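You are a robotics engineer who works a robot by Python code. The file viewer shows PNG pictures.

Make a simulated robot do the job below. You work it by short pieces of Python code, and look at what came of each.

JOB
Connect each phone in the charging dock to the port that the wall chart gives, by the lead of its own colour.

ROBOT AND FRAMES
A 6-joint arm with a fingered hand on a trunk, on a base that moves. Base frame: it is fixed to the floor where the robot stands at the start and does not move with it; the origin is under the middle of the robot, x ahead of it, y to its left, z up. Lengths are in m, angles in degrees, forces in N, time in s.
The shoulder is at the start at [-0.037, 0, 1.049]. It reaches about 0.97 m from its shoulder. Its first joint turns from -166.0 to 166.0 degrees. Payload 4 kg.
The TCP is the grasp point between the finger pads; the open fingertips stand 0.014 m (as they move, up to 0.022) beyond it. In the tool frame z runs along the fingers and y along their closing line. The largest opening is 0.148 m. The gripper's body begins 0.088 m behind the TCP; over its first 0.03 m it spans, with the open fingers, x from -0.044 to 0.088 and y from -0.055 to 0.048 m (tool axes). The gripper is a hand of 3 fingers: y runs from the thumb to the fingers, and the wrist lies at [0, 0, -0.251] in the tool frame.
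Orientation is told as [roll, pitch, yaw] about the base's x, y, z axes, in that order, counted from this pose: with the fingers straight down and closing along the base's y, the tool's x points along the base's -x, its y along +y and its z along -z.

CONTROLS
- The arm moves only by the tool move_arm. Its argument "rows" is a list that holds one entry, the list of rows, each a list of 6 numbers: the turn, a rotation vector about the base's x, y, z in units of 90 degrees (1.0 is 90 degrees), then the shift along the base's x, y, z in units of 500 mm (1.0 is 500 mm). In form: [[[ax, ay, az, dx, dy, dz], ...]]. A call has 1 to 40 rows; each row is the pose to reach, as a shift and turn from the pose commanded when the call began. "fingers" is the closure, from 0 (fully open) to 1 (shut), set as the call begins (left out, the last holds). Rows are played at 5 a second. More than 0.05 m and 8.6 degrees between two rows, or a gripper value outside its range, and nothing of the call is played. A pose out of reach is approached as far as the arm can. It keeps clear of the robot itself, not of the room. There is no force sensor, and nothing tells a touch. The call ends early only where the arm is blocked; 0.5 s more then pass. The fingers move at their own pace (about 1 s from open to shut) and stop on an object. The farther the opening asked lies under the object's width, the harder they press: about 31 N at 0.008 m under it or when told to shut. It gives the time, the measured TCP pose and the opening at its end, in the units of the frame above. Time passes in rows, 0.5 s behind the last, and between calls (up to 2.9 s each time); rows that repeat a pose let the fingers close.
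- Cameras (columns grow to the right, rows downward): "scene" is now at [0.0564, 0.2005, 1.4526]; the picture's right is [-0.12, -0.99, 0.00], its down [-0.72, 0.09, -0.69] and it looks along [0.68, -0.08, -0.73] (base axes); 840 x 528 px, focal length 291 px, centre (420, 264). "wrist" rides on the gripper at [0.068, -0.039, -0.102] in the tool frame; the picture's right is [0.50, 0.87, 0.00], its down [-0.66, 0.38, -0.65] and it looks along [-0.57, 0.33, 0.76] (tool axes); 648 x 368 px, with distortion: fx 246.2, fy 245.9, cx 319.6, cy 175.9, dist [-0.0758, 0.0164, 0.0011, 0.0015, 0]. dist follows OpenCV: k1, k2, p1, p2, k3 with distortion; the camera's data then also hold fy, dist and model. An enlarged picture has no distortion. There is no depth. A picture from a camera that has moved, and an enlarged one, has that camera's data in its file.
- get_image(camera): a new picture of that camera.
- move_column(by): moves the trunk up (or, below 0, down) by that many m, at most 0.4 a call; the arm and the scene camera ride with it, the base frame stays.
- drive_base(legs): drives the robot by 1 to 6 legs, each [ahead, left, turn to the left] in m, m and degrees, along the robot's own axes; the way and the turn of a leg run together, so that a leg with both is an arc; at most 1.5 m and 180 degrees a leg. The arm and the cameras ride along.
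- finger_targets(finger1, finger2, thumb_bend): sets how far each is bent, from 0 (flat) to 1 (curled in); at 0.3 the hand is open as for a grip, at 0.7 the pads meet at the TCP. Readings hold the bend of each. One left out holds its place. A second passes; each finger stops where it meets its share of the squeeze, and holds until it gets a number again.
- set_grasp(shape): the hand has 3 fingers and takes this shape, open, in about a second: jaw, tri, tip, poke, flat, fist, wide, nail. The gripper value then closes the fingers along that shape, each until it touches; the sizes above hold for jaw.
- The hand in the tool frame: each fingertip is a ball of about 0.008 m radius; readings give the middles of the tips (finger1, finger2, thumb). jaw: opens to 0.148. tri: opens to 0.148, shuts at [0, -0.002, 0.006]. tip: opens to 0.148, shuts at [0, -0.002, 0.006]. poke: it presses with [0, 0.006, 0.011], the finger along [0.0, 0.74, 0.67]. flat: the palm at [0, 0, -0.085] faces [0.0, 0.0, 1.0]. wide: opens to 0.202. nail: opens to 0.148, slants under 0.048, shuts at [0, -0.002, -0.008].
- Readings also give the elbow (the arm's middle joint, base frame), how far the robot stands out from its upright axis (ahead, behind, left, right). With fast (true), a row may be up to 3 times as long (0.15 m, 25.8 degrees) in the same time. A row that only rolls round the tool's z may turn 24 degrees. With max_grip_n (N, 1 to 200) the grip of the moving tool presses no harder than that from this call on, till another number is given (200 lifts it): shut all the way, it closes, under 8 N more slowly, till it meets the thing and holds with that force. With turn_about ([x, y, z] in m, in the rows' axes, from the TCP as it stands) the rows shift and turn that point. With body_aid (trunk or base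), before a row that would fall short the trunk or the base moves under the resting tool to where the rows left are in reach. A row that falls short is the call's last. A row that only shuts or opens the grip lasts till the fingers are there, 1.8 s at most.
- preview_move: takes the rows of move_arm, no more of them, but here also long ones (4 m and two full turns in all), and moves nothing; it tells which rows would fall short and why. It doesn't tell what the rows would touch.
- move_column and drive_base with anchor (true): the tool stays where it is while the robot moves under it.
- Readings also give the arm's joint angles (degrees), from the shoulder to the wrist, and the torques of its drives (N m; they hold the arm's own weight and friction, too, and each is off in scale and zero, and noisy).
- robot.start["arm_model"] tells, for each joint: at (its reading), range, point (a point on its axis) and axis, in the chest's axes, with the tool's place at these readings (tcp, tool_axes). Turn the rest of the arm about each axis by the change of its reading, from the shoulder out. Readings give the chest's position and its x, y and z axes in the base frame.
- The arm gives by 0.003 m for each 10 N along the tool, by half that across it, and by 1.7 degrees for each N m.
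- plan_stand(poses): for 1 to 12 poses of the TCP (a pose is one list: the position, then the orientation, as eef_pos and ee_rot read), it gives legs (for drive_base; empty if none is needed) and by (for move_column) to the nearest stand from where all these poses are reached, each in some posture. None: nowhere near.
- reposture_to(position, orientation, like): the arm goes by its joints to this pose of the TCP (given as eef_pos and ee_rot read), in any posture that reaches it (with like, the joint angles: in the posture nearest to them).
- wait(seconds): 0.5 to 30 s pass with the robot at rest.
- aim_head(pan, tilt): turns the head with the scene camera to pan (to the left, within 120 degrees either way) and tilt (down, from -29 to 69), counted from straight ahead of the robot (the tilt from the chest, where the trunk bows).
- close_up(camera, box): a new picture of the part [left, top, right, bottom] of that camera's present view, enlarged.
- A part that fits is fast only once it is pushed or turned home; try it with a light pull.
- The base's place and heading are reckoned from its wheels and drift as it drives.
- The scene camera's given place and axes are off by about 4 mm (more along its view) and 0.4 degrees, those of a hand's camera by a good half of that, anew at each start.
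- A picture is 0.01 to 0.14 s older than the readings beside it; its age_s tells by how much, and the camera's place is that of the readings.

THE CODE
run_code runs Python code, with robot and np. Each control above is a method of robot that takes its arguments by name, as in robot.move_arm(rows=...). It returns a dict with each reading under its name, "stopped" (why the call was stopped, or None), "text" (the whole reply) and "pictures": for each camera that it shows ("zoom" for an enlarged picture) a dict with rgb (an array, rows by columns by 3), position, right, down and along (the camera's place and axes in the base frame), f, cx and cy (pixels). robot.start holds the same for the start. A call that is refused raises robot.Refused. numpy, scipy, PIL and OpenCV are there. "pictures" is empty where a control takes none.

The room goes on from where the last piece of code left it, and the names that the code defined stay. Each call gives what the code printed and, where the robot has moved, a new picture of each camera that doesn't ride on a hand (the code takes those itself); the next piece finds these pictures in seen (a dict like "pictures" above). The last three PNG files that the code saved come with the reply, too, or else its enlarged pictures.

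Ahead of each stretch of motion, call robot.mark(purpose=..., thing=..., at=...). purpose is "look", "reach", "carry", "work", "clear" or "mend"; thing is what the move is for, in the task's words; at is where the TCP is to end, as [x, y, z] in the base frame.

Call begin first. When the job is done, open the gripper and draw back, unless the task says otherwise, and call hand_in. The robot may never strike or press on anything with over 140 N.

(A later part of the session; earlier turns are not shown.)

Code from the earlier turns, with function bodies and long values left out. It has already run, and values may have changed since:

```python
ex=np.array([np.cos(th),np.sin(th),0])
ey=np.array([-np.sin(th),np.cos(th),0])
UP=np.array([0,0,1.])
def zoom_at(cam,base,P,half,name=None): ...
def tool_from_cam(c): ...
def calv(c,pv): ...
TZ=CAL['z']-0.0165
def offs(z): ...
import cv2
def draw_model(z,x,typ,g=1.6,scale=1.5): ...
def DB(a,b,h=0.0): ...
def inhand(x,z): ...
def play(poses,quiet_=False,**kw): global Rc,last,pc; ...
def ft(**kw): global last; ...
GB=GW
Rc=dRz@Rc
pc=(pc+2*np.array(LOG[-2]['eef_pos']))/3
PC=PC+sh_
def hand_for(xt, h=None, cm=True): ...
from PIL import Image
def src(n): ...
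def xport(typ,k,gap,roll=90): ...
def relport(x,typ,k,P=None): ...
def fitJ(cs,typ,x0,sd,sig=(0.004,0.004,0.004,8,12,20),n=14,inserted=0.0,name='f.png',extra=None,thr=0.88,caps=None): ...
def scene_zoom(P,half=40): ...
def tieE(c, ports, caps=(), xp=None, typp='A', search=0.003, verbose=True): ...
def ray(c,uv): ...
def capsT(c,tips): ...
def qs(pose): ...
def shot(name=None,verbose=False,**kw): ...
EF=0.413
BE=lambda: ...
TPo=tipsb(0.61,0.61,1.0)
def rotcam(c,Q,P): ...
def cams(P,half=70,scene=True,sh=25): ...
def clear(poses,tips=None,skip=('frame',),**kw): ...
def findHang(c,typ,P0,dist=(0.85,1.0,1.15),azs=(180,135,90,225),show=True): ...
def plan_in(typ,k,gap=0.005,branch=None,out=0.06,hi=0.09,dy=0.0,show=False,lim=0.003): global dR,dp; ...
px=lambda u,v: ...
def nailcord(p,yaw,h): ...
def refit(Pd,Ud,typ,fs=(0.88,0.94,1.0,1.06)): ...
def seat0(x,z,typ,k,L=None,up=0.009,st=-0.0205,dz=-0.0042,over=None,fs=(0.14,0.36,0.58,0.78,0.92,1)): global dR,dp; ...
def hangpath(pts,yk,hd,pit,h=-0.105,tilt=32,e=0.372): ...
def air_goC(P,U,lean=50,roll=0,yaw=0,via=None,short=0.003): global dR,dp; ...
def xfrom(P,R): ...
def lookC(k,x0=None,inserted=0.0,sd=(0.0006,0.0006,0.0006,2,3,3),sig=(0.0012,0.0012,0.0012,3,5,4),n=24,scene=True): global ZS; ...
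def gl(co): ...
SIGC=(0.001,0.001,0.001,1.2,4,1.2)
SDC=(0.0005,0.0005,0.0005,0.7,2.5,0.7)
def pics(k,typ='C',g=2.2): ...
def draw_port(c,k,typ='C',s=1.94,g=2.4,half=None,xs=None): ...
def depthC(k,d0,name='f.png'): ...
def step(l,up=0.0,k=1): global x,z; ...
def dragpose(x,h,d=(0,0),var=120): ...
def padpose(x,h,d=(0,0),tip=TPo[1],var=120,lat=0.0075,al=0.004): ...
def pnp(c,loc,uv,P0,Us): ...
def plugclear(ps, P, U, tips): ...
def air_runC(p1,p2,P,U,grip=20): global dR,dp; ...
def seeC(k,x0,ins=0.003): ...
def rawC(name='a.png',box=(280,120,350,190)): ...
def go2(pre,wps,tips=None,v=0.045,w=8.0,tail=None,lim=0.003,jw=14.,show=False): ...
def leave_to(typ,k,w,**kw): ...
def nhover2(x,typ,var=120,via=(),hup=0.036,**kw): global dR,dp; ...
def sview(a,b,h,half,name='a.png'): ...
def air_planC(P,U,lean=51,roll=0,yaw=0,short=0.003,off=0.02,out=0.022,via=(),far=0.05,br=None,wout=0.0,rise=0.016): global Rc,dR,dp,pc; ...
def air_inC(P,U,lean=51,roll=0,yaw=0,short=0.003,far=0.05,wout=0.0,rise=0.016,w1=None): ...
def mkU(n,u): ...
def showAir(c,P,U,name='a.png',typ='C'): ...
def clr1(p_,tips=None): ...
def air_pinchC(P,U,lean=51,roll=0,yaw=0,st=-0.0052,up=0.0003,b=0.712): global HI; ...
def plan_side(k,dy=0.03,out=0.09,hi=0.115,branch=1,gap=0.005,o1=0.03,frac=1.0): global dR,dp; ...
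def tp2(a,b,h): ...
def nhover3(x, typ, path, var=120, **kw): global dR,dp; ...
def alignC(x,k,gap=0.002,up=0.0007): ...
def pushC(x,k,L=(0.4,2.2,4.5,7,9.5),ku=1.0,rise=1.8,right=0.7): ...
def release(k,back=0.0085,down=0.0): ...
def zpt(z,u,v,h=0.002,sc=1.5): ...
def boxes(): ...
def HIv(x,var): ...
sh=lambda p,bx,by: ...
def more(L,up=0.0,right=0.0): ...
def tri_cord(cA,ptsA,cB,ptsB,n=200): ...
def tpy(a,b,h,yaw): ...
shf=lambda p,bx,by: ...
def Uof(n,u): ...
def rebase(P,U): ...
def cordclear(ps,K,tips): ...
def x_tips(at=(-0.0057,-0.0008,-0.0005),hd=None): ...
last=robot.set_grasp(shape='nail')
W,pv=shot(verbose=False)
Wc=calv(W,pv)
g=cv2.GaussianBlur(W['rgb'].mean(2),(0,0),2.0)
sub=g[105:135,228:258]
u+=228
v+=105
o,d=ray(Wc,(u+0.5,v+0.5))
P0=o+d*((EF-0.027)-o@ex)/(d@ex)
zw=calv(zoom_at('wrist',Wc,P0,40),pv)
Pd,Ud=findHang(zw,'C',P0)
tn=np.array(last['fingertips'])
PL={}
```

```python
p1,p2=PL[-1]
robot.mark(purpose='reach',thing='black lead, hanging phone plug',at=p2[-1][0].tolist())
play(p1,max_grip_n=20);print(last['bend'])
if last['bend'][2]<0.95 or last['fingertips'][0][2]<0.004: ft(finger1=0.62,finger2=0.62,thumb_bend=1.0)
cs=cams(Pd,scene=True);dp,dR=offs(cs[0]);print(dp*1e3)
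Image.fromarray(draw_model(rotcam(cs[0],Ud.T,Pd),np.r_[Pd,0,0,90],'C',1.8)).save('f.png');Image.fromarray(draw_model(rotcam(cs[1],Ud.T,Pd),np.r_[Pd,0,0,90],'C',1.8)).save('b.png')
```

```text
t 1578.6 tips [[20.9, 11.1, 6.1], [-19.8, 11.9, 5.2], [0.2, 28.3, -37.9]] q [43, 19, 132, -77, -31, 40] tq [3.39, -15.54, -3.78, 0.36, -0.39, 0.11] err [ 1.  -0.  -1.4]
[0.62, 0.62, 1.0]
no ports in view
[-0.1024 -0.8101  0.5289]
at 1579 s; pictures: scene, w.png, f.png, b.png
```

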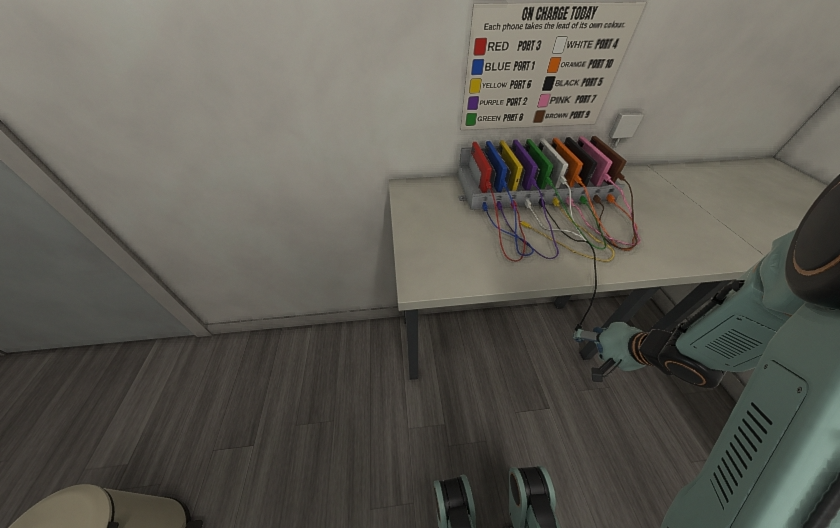

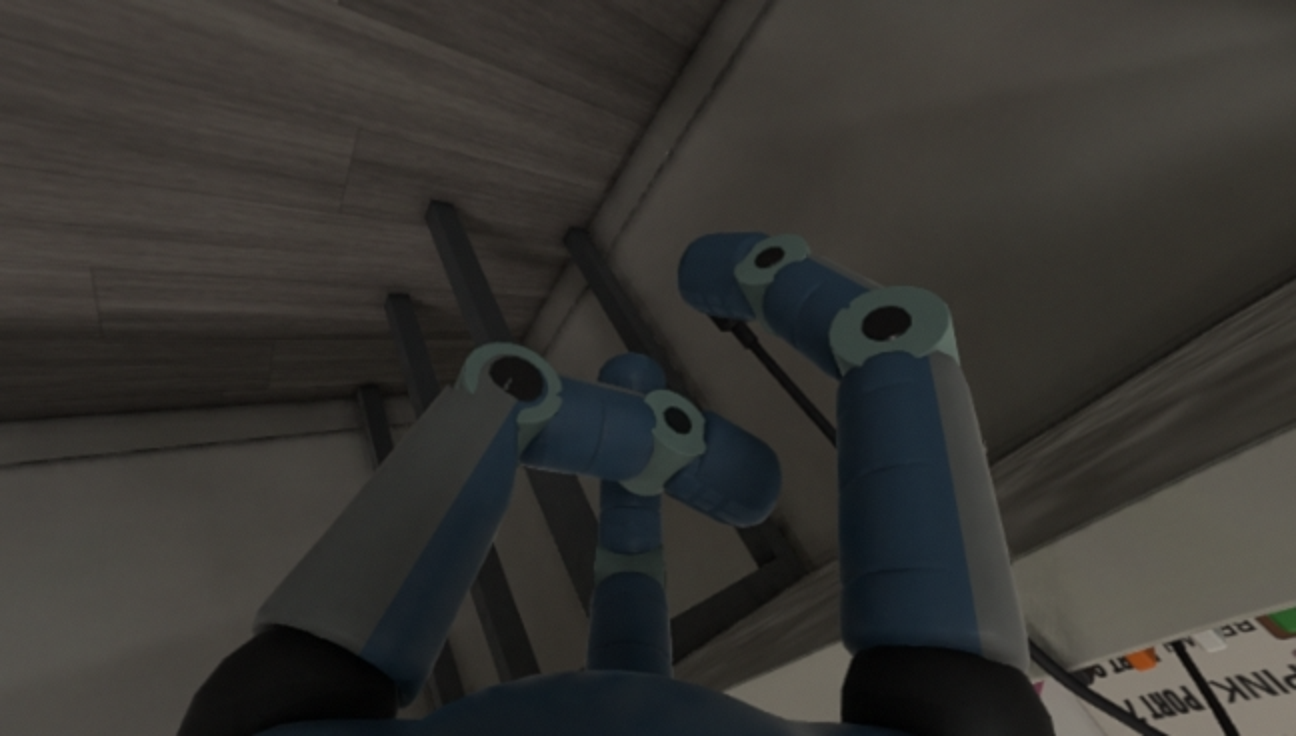

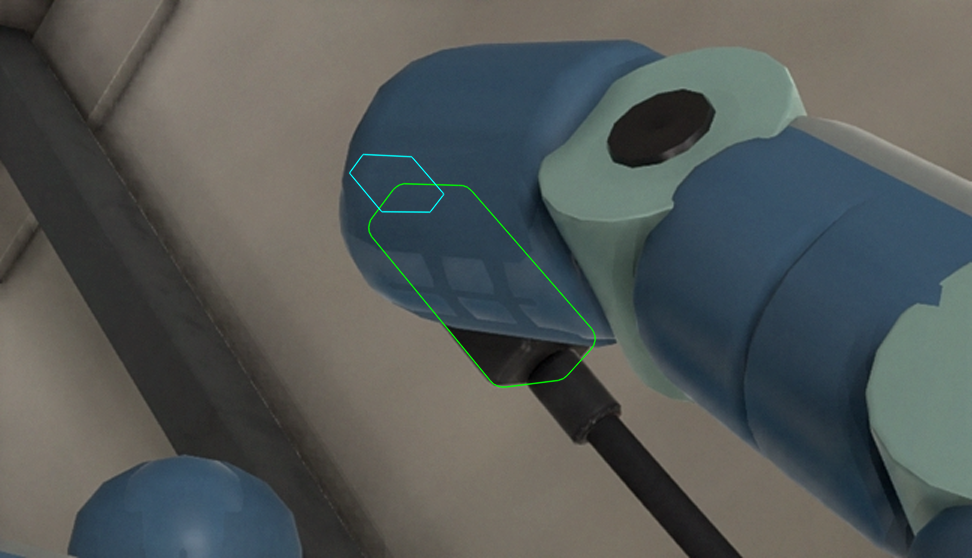

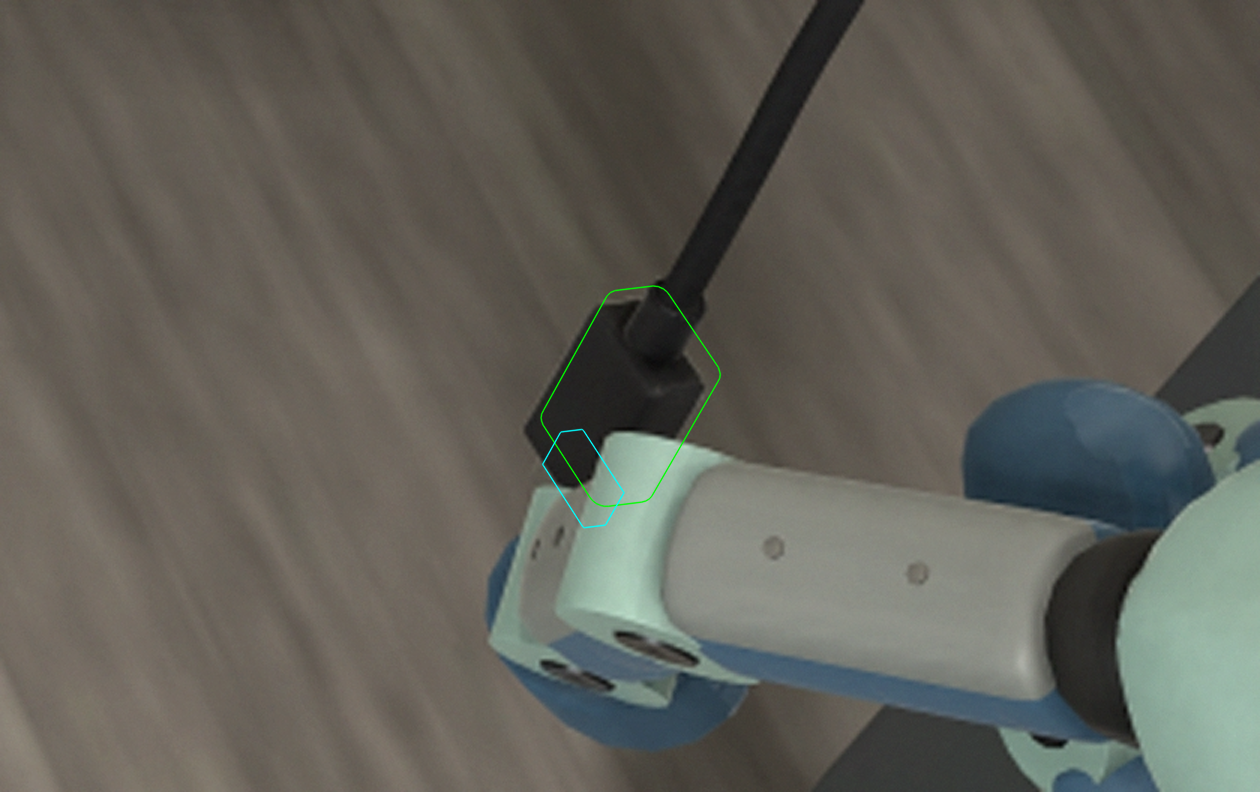

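```python
Pd=Pd-ex*0.0016+ey*0.0008+UP*0.0005;Pk=Pd.copy()
p2=air_inC(Pd,Ud,52,0,0,0.005,0.042,0,0.004);play(p2)
Pd,Ud=refit(Pd,Ud,'C',fs=(0.95,1.0,1.05));dp,dR=offs(cams(Pd,scene=False)[0]);print(dp*1e3,np.round(Ud.T@(Pk-Pd)*1e3,1))
```

```text
[27, 19, 13, 7, 5] [(20, ''), (20, ''), (20, ''), (20, ''), (20, '')]
t 1579.8 tips [[20.9, 11.1, 6.1], [-19.8, 11.9, 5.2], [0.2, 28.3, -37.9]] q [39, 21, 128, -76, -28, 43] tq [2.84, -16.42, -4.24, 0.25, -0.26, 0.13] err [-0.5  0.6 -0.9]
no ports in view
[100, 99, 96]
fitJ C [ 391.19  -67.6  -137.65] [-27.7  -0.   90. ] inl ['136/155'] sd [0.28 0.29 0.44] [0.3 0.5 0.5]
  plug frame: L [ -9.9   2.1 -17.8] R [-7.9  2.7 22.9] heights L,R [-135.6 -134.9] hand [ 1.1 51.8 -0.9]
air [ 391.2  -67.6 -137.7] nose [-0.11  0.01 -0.99] up [-0.99  0.    0.11] tips [[-7.9, -22.9, 2.7], [-9.9, 17.8, 2.1], [-53.5, -2.8, 16.1]] hand [ 1.1 51.8 -0.9]
no ports in view
[ 0.7687 -1.5468  0.3486] [-1.2 -0.8  1.3]
at 1580 s; pictures: scene, f.png, w.png
```

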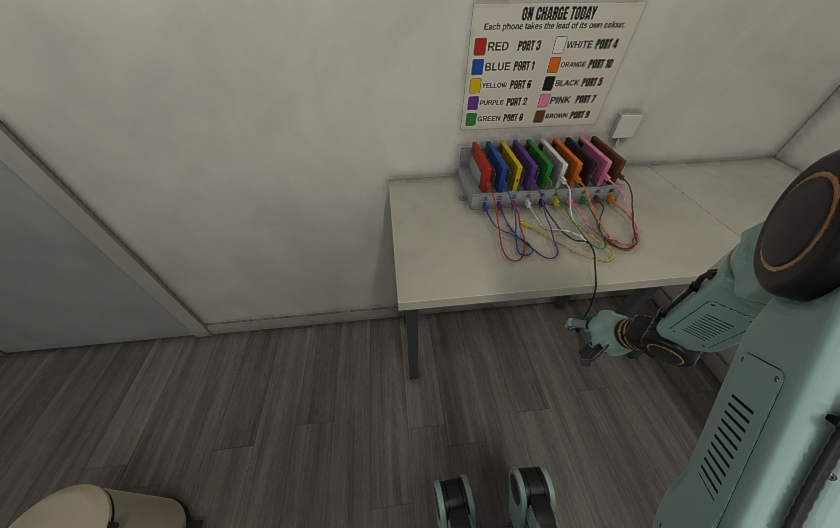

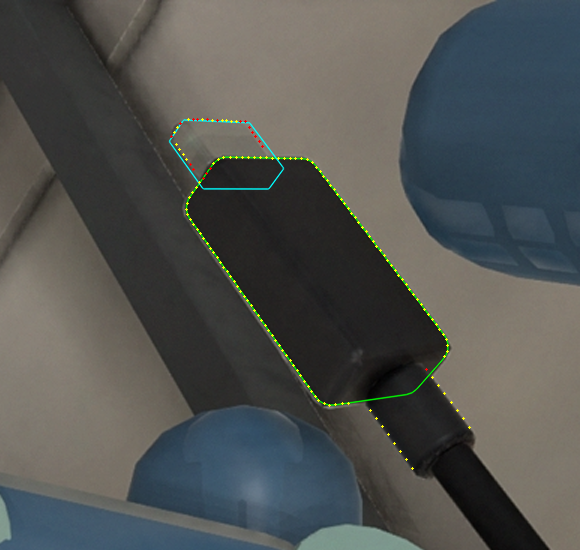

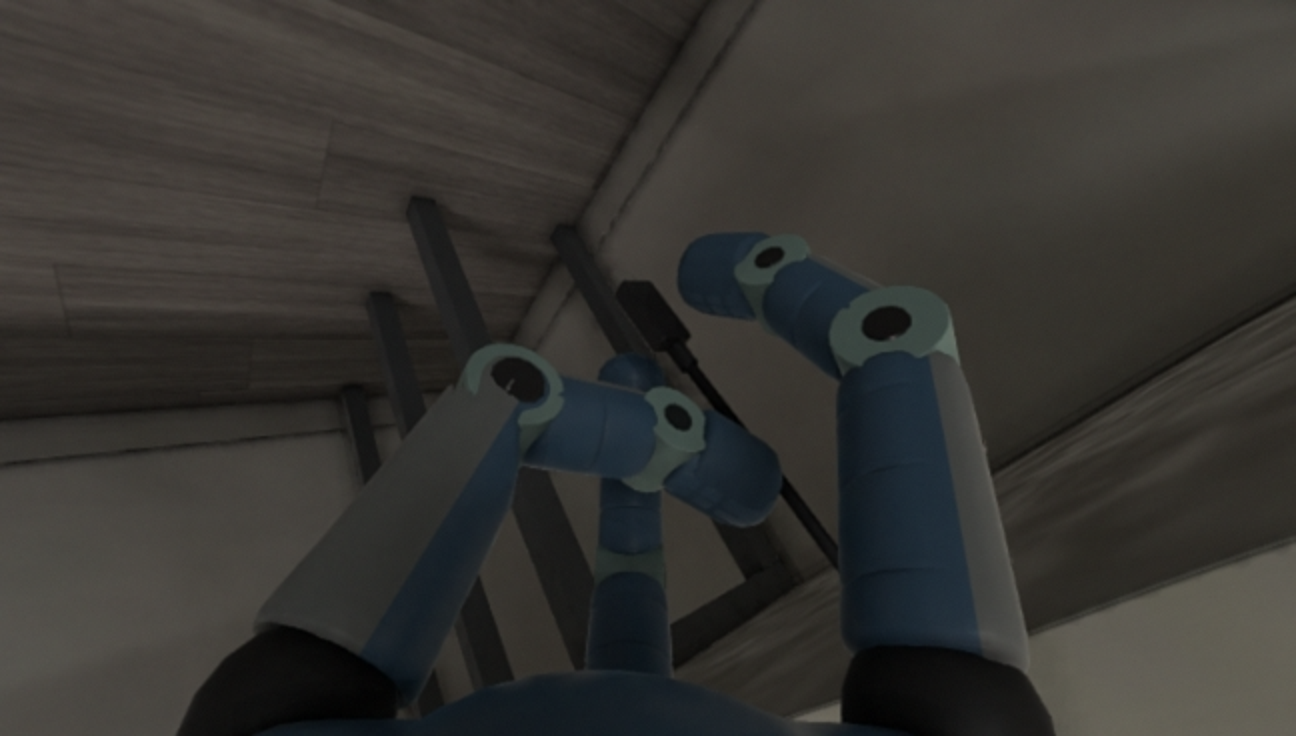

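```python
Pd,Ud=air_pinchC(Pd,Ud,lean=52,up=0.0018,st=-0.0056)
k=8;print(qs(hand_for(xport('C',k,-0.016))))
ps=plan_in('C',k,dy=-0.03,branch=-1,hi=0.13,show=True,lim=0.002)
```

```text
t 1580.5 tips [[20.9, 11.1, 6.1], [-19.8, 11.9, 5.2], [0.2, 28.3, -37.9]] q [39, 22, 127, -77, -28, 46] tq [2.74, -16.83, -4.06, 0.44, -0.37, 0.18] err [ 0.3  1.9 -1. ]
t 1581.8 bend [0.69, 0.7, 1.0] tips [[9.0, 2.5, 6.4], [-9.1, 1.7, 5.3], [0.0, 28.7, -38.9]] 
no ports in view
fitJ C [ 395.04  -66.52 -140.51] [-27.5   4.7  90.7] inl ['67/74'] sd [0.62 0.57 0.75] [0.5 0.9 1. ]
  plug frame: L [-7.2  4.5 -6. ] R [-7.   3.4 12.1] heights L,R [-136.5 -137.8] hand [ 0.1 51.7 -0.2]
air [ 390.4  -70.4 -143.8] nose [-0.19  0.01 -0.98] up [-0.98  0.01  0.19] tips [[-7.0, -12.1, 3.4], [-7.2, 6.0, 4.5], [-58.0, -2.8, 15.1]] hand [-0.2 47.  -0.8]
ray fix -4.0; tips at [-5.5 -1.   0.9]
[[33, 48, 35, -140, -47, -47], [34, 48, 35, 40, 47, 133]]
branch [34, 42, 46, -136, -44, -53] vert False rows 27 clear 4.5 C9r J3max 133 ok True
branch [34, 42, 46, -136, -44, -53] vert True rows 35 clear 4.5 C9r J3max 130 ok True
[ 380.  -71. -127.] [-0.19 -0.02 -0.98] [ 40.  21. 127. -77. -28.  44.]
[ 369.  -79. -106.] [-0.15 -0.2  -0.97] [ 42.  18. 129. -78. -28.  30.]
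[361. -88. -80.] [-0.08 -0.4  -0.91] [ 44.  14. 131. -78. -28.  14.]
[356. -97. -50.] [ 0.03 -0.57 -0.82] [ 45.  10. 132. -79. -29.   0.]
[ 353. -105.  -16.] [ 0.16 -0.7  -0.69] [ 47.   5. 133. -81. -29. -13.]
[ 355. -107.   18.] [ 0.31 -0.78 -0.54] [ 48.   1. 133. -84. -30. -25.]
[ 370. -112.   55.] [ 0.46 -0.8  -0.38] [ 49.  -2. 130. -87. -31. -35.]
[ 399. -119.   95.] [ 0.62 -0.76 -0.22] [ 48.  -2. 125. -91. -32. -44.]
[ 439. -129.  129.] [ 0.76 -0.65 -0.08] [ 47.  -0. 117. -96. -33. -51.]
[ 486. -142.  139.] [ 0.87 -0.48 -0.01] [  45.    6.  106. -104.  -35.  -57.]
[ 543. -157.  134.] [ 0.96 -0.29  0.01] [  42.   15.   91. -114.  -38.  -60.]
[ 617. -174.  119.] [ 1.   -0.08 -0.  ] [  39.   27.   72. -125.  -41.  -61.]
[ 680. -181.  100.] [ 1.    0.01 -0.  ] [  36.   38.   53. -134.  -43.  -57.]
[ 700. -181.   91.] [ 1.  0. -0.] [  34.   42.   46. -136.  -44.  -53.]
at 1582 s; pictures: scene, w.png, f.png
```

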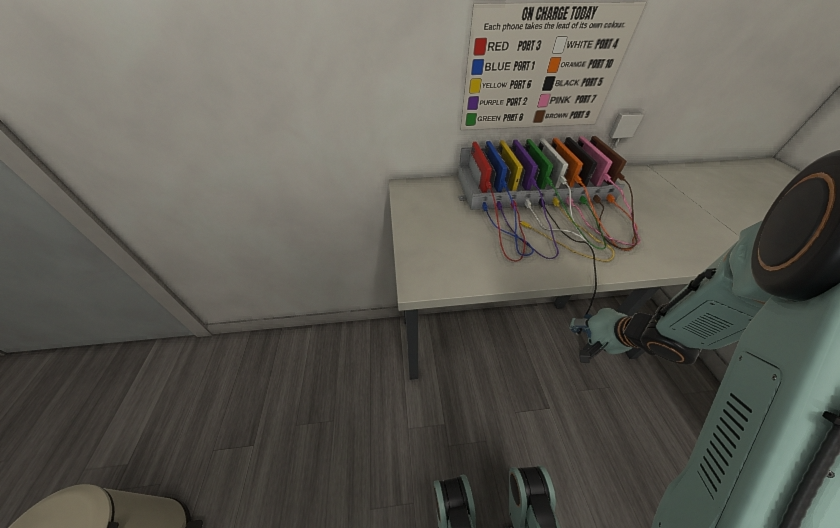

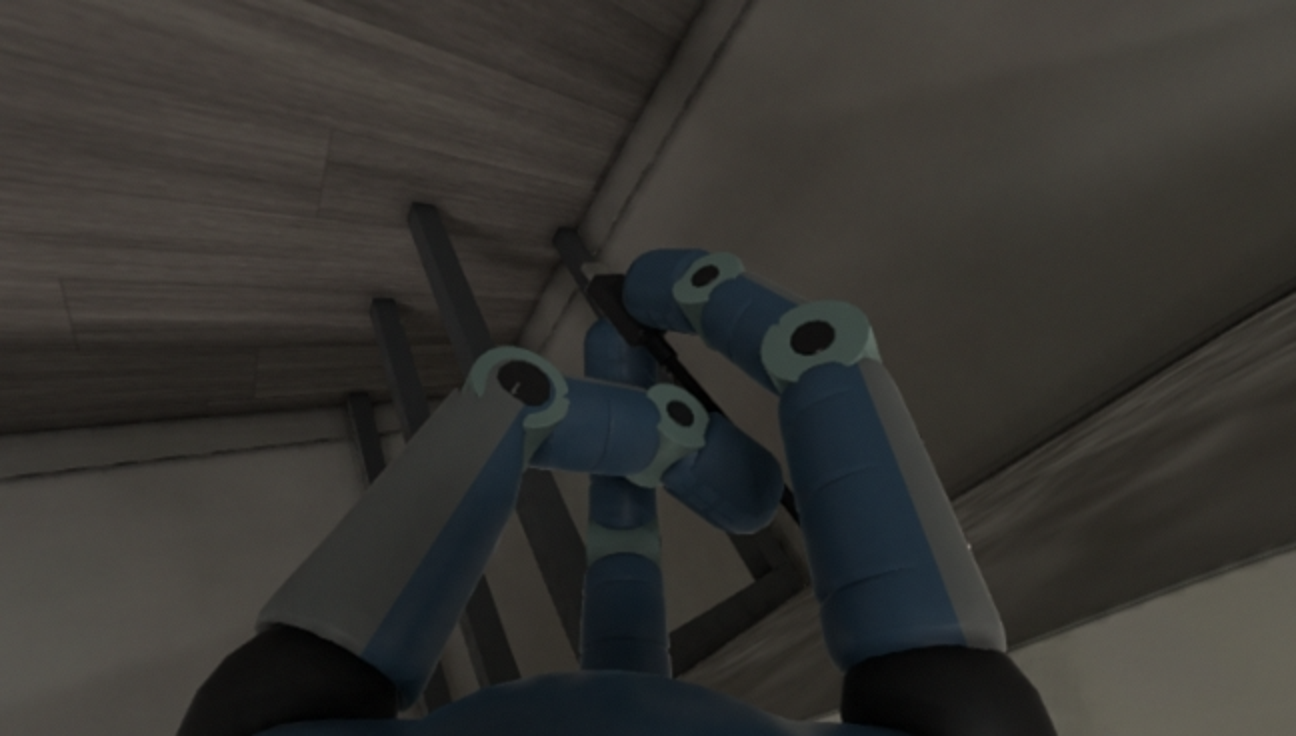

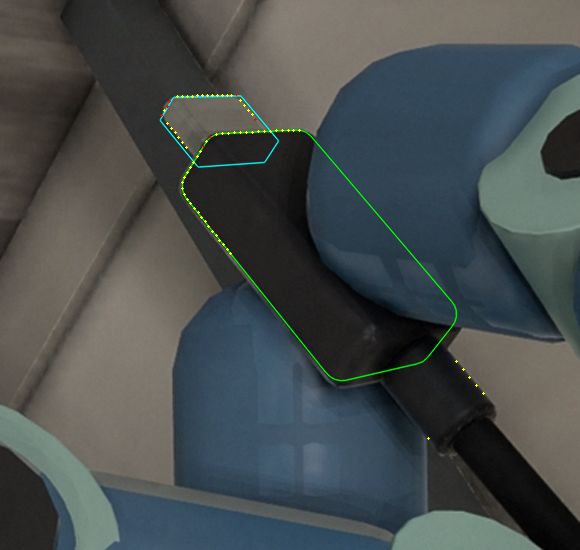

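```python
n_=len(ps);ps=[(p_+UP*0.003*np.clip((i-(n_-9))/8,0,1),R_) for i,(p_,R_) in enumerate(ps)]
print(np.round(ps[0][0]-pc,4))
robot.mark(purpose='carry',thing='black lead, plug to phone 8',at=ps[-1][0].tolist())
play(ps)
x0=x_tips(at=(-0.0055,-0.0008,0.0005)); x,z=lookC(k,x0=x0,sig=SIGC,sd=SDC)
```

```text
[-0.0009 -0.0018  0.0028]
t 1587.8 tips [[8.4, 4.5, 6.1], [-8.0, 4.6, 6.0], [-0.4, 26.2, -41.3]] q [34, 42, 46, -137, -44, -53] tq [4.41, -27.59, -8.09, 0.73, 0.44, 0.08] err [ 0.4  0.7 -0.8]
   tieE n 36 (12 horiz) score 0.33 shift [0.01 0.  ]
   tieE n 36 (12 horiz) score 0.27 shift [-0.03 -0.02]
fitJ C [ 706.31 -178.41   82.97] [ 1.2 -3.1 89.7] inl ['60/79', '32/35'] sd [0.03 0.07 0.09] [0.3 0.4 0.5]
  plug frame: L [-4.6  0.7 -7.4] R [-4.9  0.8  9. ] heights L,R [83.9 84.1] hand [27.6 47.  -0.7]
  tip rel port: ahead -7.02 left 1.78 up -1.07 | yaw 1.2 pitch -3.1 roll 89.7
at 1588 s; pictures: scene, w.png, f.png
```

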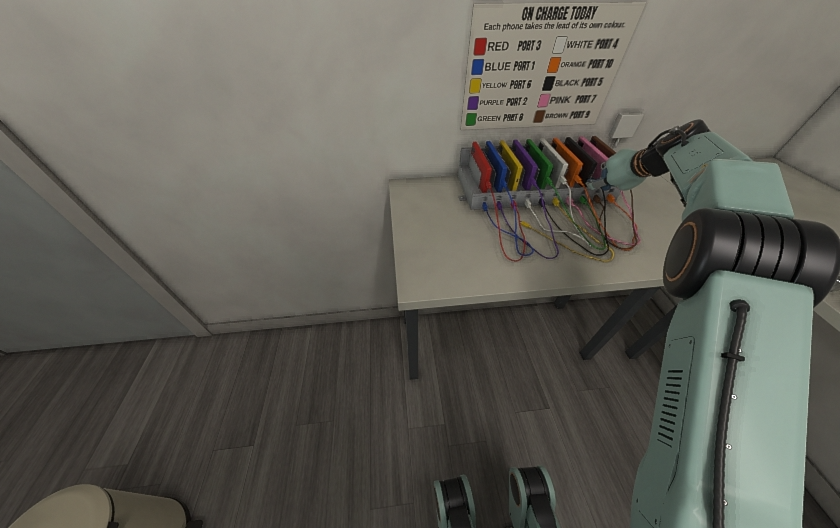

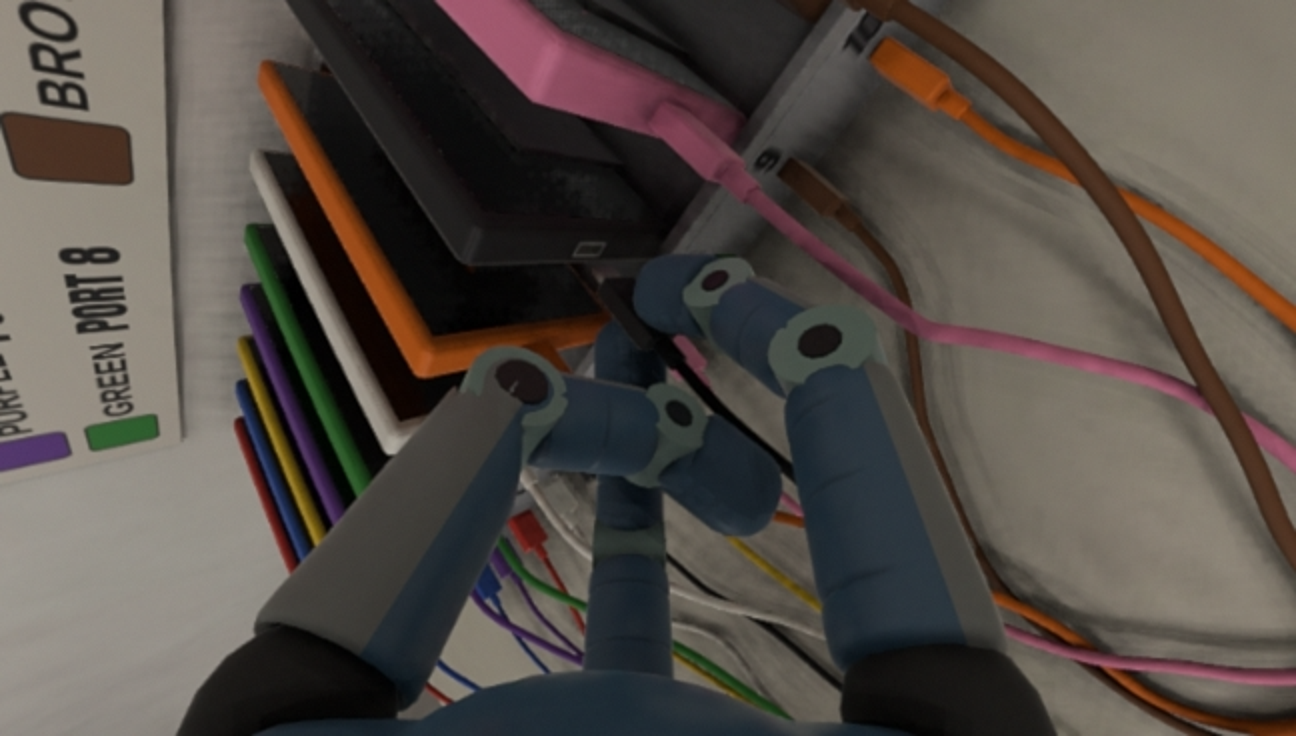

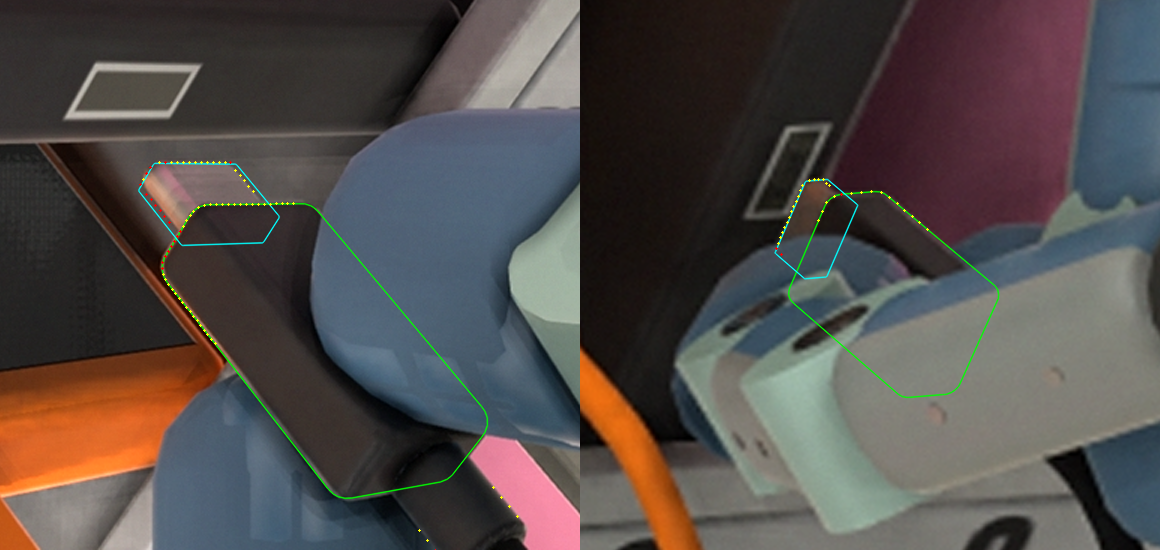

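```python
HI=inhand(x,z); x,z=alignC(x,k,up=0.0004)
```

```text
t 1588.8 tips [[8.4, 4.5, 6.1], [-8.0, 4.6, 6.0], [-0.4, 26.2, -41.3]] q [34, 42, 49, -132, -41, -56] tq [4.39, -27.29, -8.17, 0.72, 0.49, 0.03] err [ 0.4  1.2 -0.9]
   tieE n 20 (6 horiz) score 0.43 shift [-1.17  1.28]
   tieE n 22 (9 horiz) score 0.40 shift [-0.31 -0.08]
fitJ C [ 712.11 -180.68   83.28] [ 0.5 -0.8 89.3] inl ['62/79', '10/37'] sd [0.05 0.11 0.12] [0.3 0.5 0.6]
  plug frame: L [-4.6  0.8 -7.4] R [-5.   0.7  9. ] heights L,R [84.  84.2] hand [26.5 50.  -0.5]
  tip rel port: ahead -1.19 left -0.69 up -0.05 | yaw 0.5 pitch -0.8 roll 89.3
at 1589 s; pictures: scene, w.png, f.png
```

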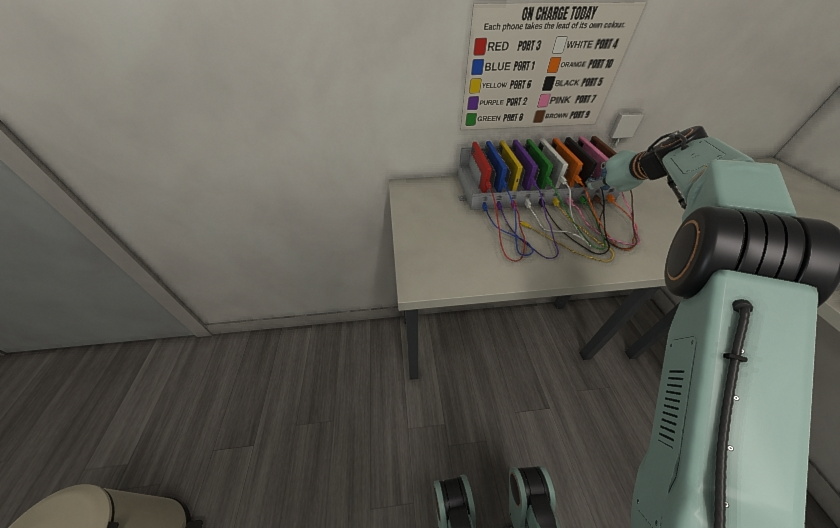

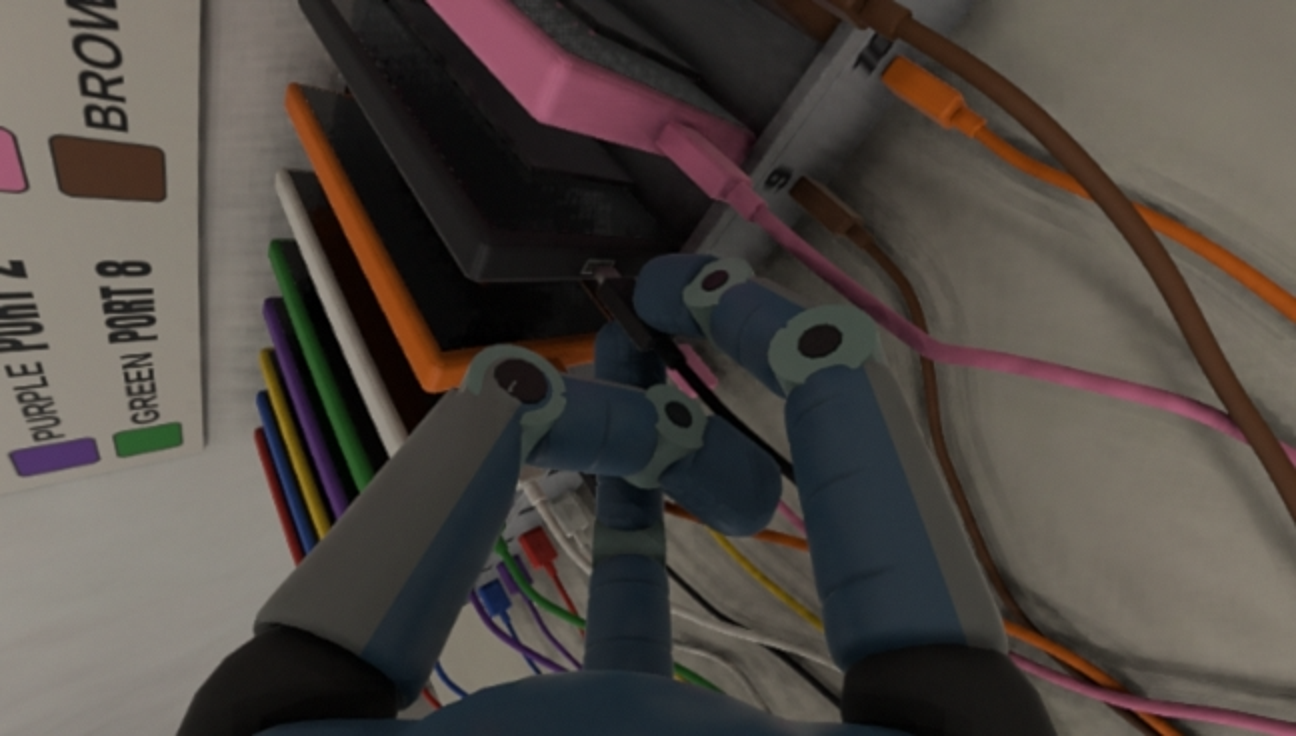

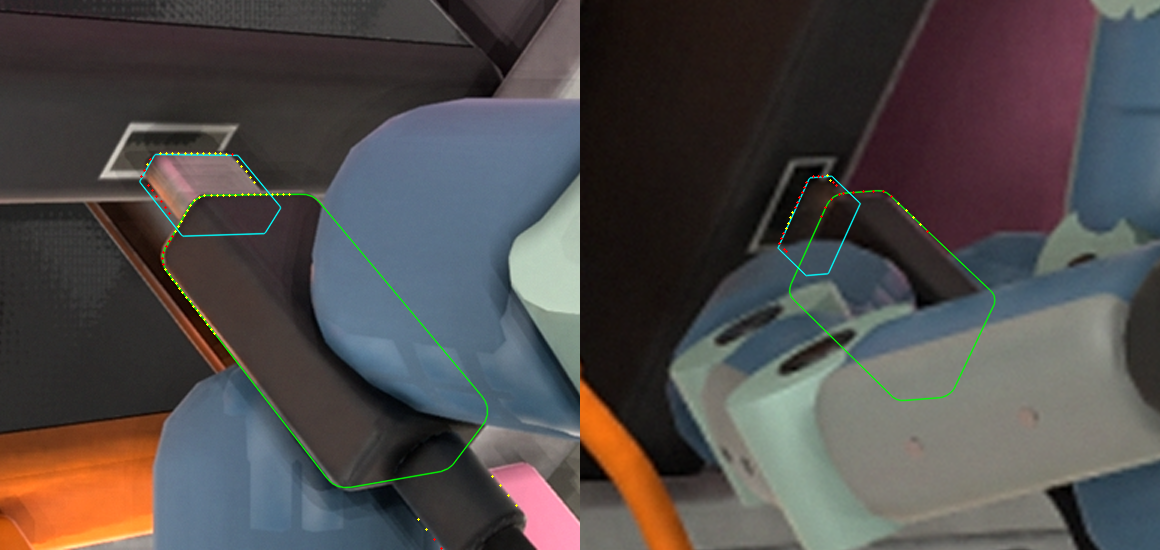

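```python
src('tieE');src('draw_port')
a_=draw_port(z,k);b_=draw_port(ZS,k)
print(a_.shape,b_.shape)
Image.fromarray(a_).save('a.png');Image.fromarray(b_).save('b.png')
```

```text
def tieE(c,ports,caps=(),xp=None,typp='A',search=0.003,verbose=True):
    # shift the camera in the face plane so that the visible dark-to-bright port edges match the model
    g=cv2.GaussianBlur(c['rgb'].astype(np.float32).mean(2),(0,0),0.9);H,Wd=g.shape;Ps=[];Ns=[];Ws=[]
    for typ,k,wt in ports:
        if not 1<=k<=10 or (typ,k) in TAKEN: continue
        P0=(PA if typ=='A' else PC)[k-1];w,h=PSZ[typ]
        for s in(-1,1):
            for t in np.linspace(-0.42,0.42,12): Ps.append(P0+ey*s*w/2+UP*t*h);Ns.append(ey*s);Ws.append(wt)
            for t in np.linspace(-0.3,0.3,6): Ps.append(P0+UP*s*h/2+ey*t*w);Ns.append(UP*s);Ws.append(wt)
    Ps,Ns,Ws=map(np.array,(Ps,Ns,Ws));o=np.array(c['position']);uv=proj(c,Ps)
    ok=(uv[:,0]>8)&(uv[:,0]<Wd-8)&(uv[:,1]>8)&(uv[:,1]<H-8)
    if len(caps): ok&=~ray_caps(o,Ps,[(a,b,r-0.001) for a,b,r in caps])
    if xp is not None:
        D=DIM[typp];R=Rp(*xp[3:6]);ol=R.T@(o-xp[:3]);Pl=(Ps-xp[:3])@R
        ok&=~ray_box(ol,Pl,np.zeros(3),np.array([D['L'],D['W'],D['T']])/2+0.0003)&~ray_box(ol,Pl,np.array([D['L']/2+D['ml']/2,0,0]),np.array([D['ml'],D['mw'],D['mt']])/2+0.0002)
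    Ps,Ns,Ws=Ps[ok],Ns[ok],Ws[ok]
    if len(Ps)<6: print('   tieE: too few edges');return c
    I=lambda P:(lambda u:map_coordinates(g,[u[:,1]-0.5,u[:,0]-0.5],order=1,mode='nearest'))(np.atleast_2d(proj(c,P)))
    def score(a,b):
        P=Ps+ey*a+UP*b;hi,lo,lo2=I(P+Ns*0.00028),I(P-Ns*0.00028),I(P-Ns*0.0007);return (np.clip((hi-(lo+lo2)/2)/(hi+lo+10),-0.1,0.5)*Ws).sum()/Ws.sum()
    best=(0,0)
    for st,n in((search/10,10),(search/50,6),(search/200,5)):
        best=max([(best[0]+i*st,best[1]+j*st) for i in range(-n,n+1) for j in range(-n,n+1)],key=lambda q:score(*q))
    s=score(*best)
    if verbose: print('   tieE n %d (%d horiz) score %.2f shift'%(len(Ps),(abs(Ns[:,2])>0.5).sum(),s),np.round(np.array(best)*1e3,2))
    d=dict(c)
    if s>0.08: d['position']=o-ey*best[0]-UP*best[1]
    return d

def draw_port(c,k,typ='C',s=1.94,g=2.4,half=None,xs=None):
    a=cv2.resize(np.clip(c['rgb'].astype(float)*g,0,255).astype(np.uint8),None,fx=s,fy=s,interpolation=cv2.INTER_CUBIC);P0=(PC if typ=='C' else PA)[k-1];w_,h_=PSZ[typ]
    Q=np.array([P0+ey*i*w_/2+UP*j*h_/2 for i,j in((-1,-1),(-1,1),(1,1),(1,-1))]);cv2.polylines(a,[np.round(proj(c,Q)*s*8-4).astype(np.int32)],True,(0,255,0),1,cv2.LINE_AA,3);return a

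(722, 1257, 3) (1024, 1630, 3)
at 1589 s; pictures: a.png, b.png
```

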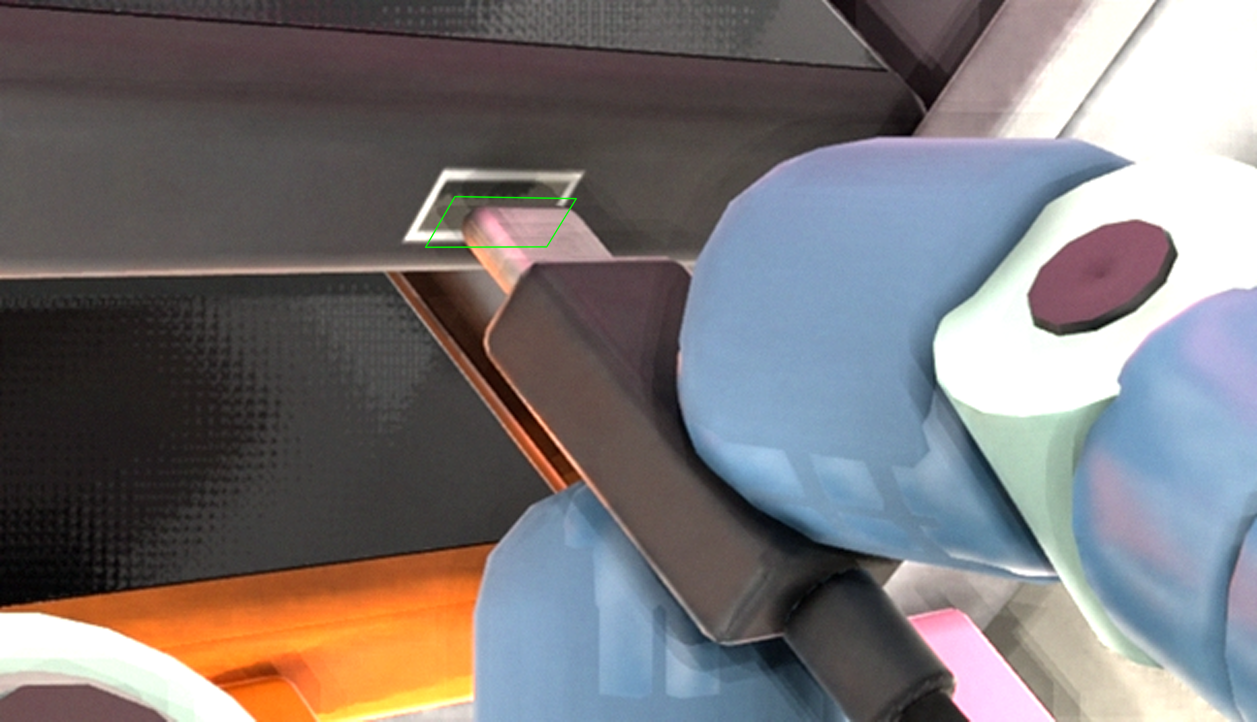

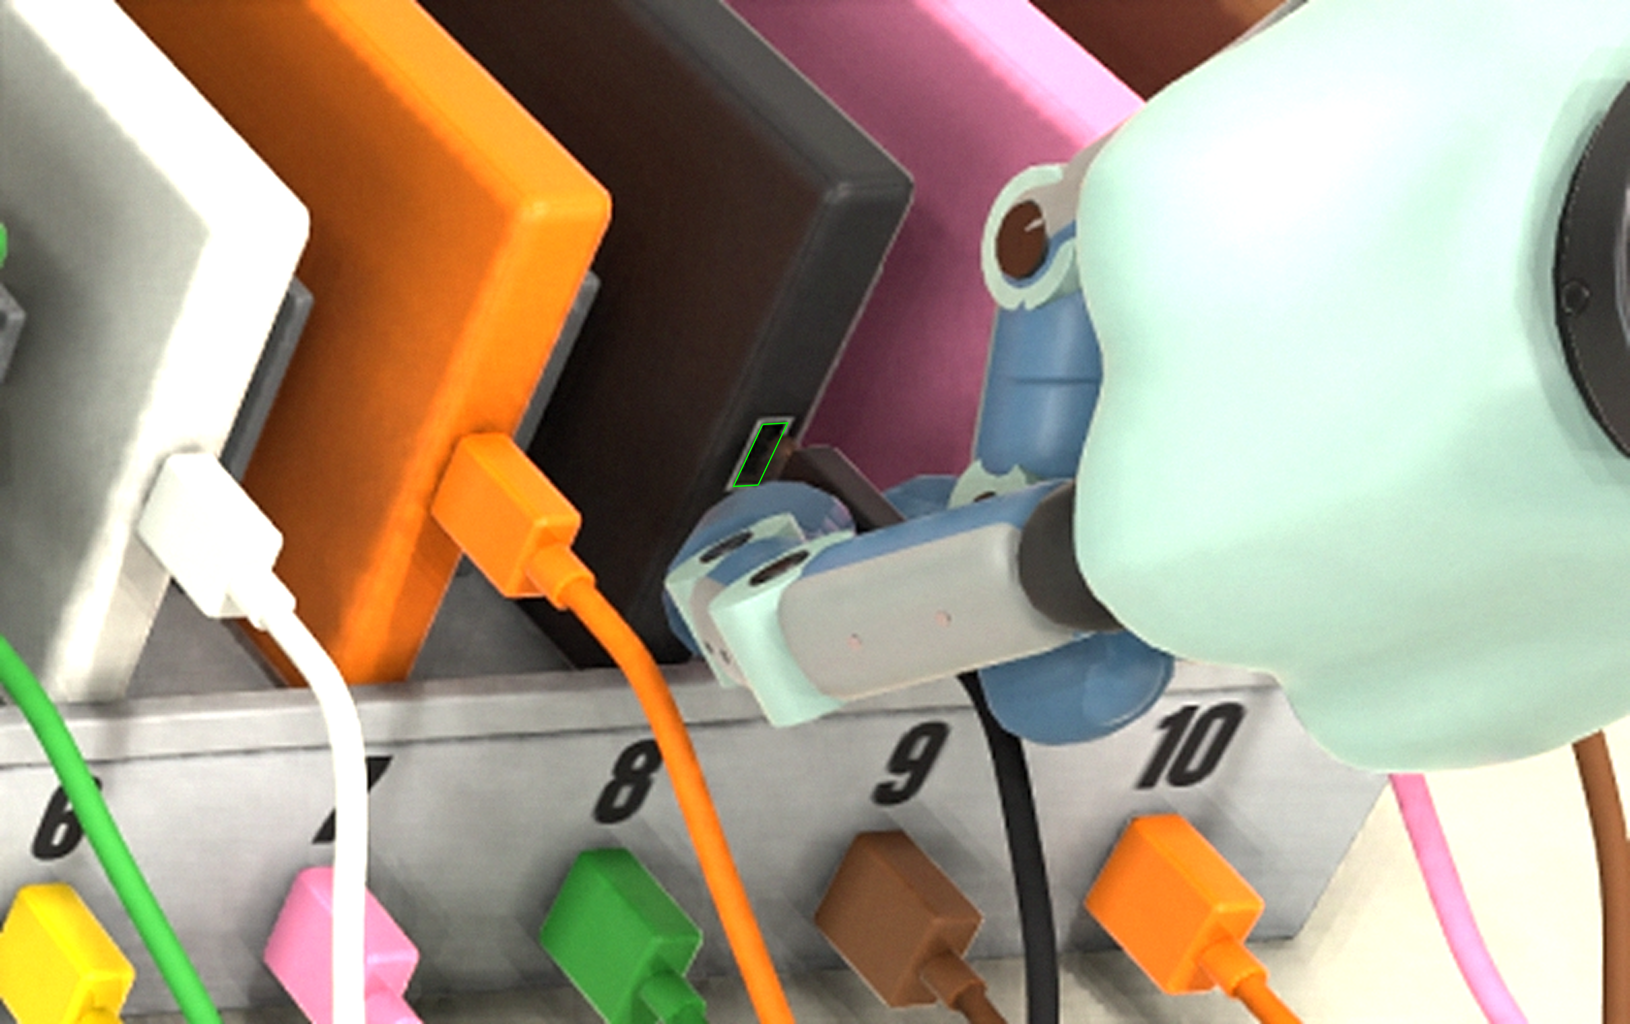

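```python
def lookC2(k,x0=None,inserted=0.0,sd=(0.0006,0.0006,0.0006,2,3,3),sig=(0.0012,0.0012,0.0012,3,5,4),n=24,scene=True,search=0.0025):
    global ZS
    typ='C';W,pv=shot(verbose=False);Wc=calv(W,pv);P=PC[k-1];Image.fromarray(W['rgb']).resize((1296,736),Image.BICUBIC).save('w.png')
    if x0 is None: tp,tR=tool_from_cam(Wc);x0=xfrom(tp+tR@HI[0],tR@HI[1])
    z=calv(zoom_at('wrist',Wc,x0[:3]+ex*0.006,60),pv);caps=capsT(z,last['fingertips']);ports=[(typ,k,1),(typ,k-1,0.02),(typ,k+1,0.02)]
    c=tieE(z,ports,caps,x0,typ,search=search);x0=x0.copy();x0[:3]+=np.array(c['position'])-np.array(z['position'])
    cs=[c]
    if scene: cs.append(tieE(scene_zoom(P-ex*0.015),ports,caps,x0,typ,search=0.0012));ZS=cs[1]
    x=fitJ(cs,typ,x0,sd,sig=sig,inserted=inserted,n=n,thr=0.85);relport(x,typ,k);Image.fromarray(draw_port(c,k)).save('a.png');return x,cs[0]
x,z=lookC2(k,sig=SIGC,sd=SDC)
```

```text
tieE n 20 (6 horiz) score 0.43 shift [-1.16  1.26]
   tieE n 21 (7 horiz) score 0.41 shift [-0.28 -0.1 ]
fitJ C [ 711.11 -180.42   83.34] [ 0.6 -0.8 89.9] inl ['66/85', '28/36'] sd [0.04 0.11 0.12] [0.3 0.5 0.6]
  plug frame: L [-3.6 -0.6 -8.3] R [-4.  -0.5  8.1] heights L,R [82.7 82.9] hand [26.5 50.  -0.5]
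  tip rel port: ahead -2.19 left -0.42 up 0.01 | yaw 0.6 pitch -0.8 roll 89.9
at 1589 s; pictures: w.png, f.png, a.png
```

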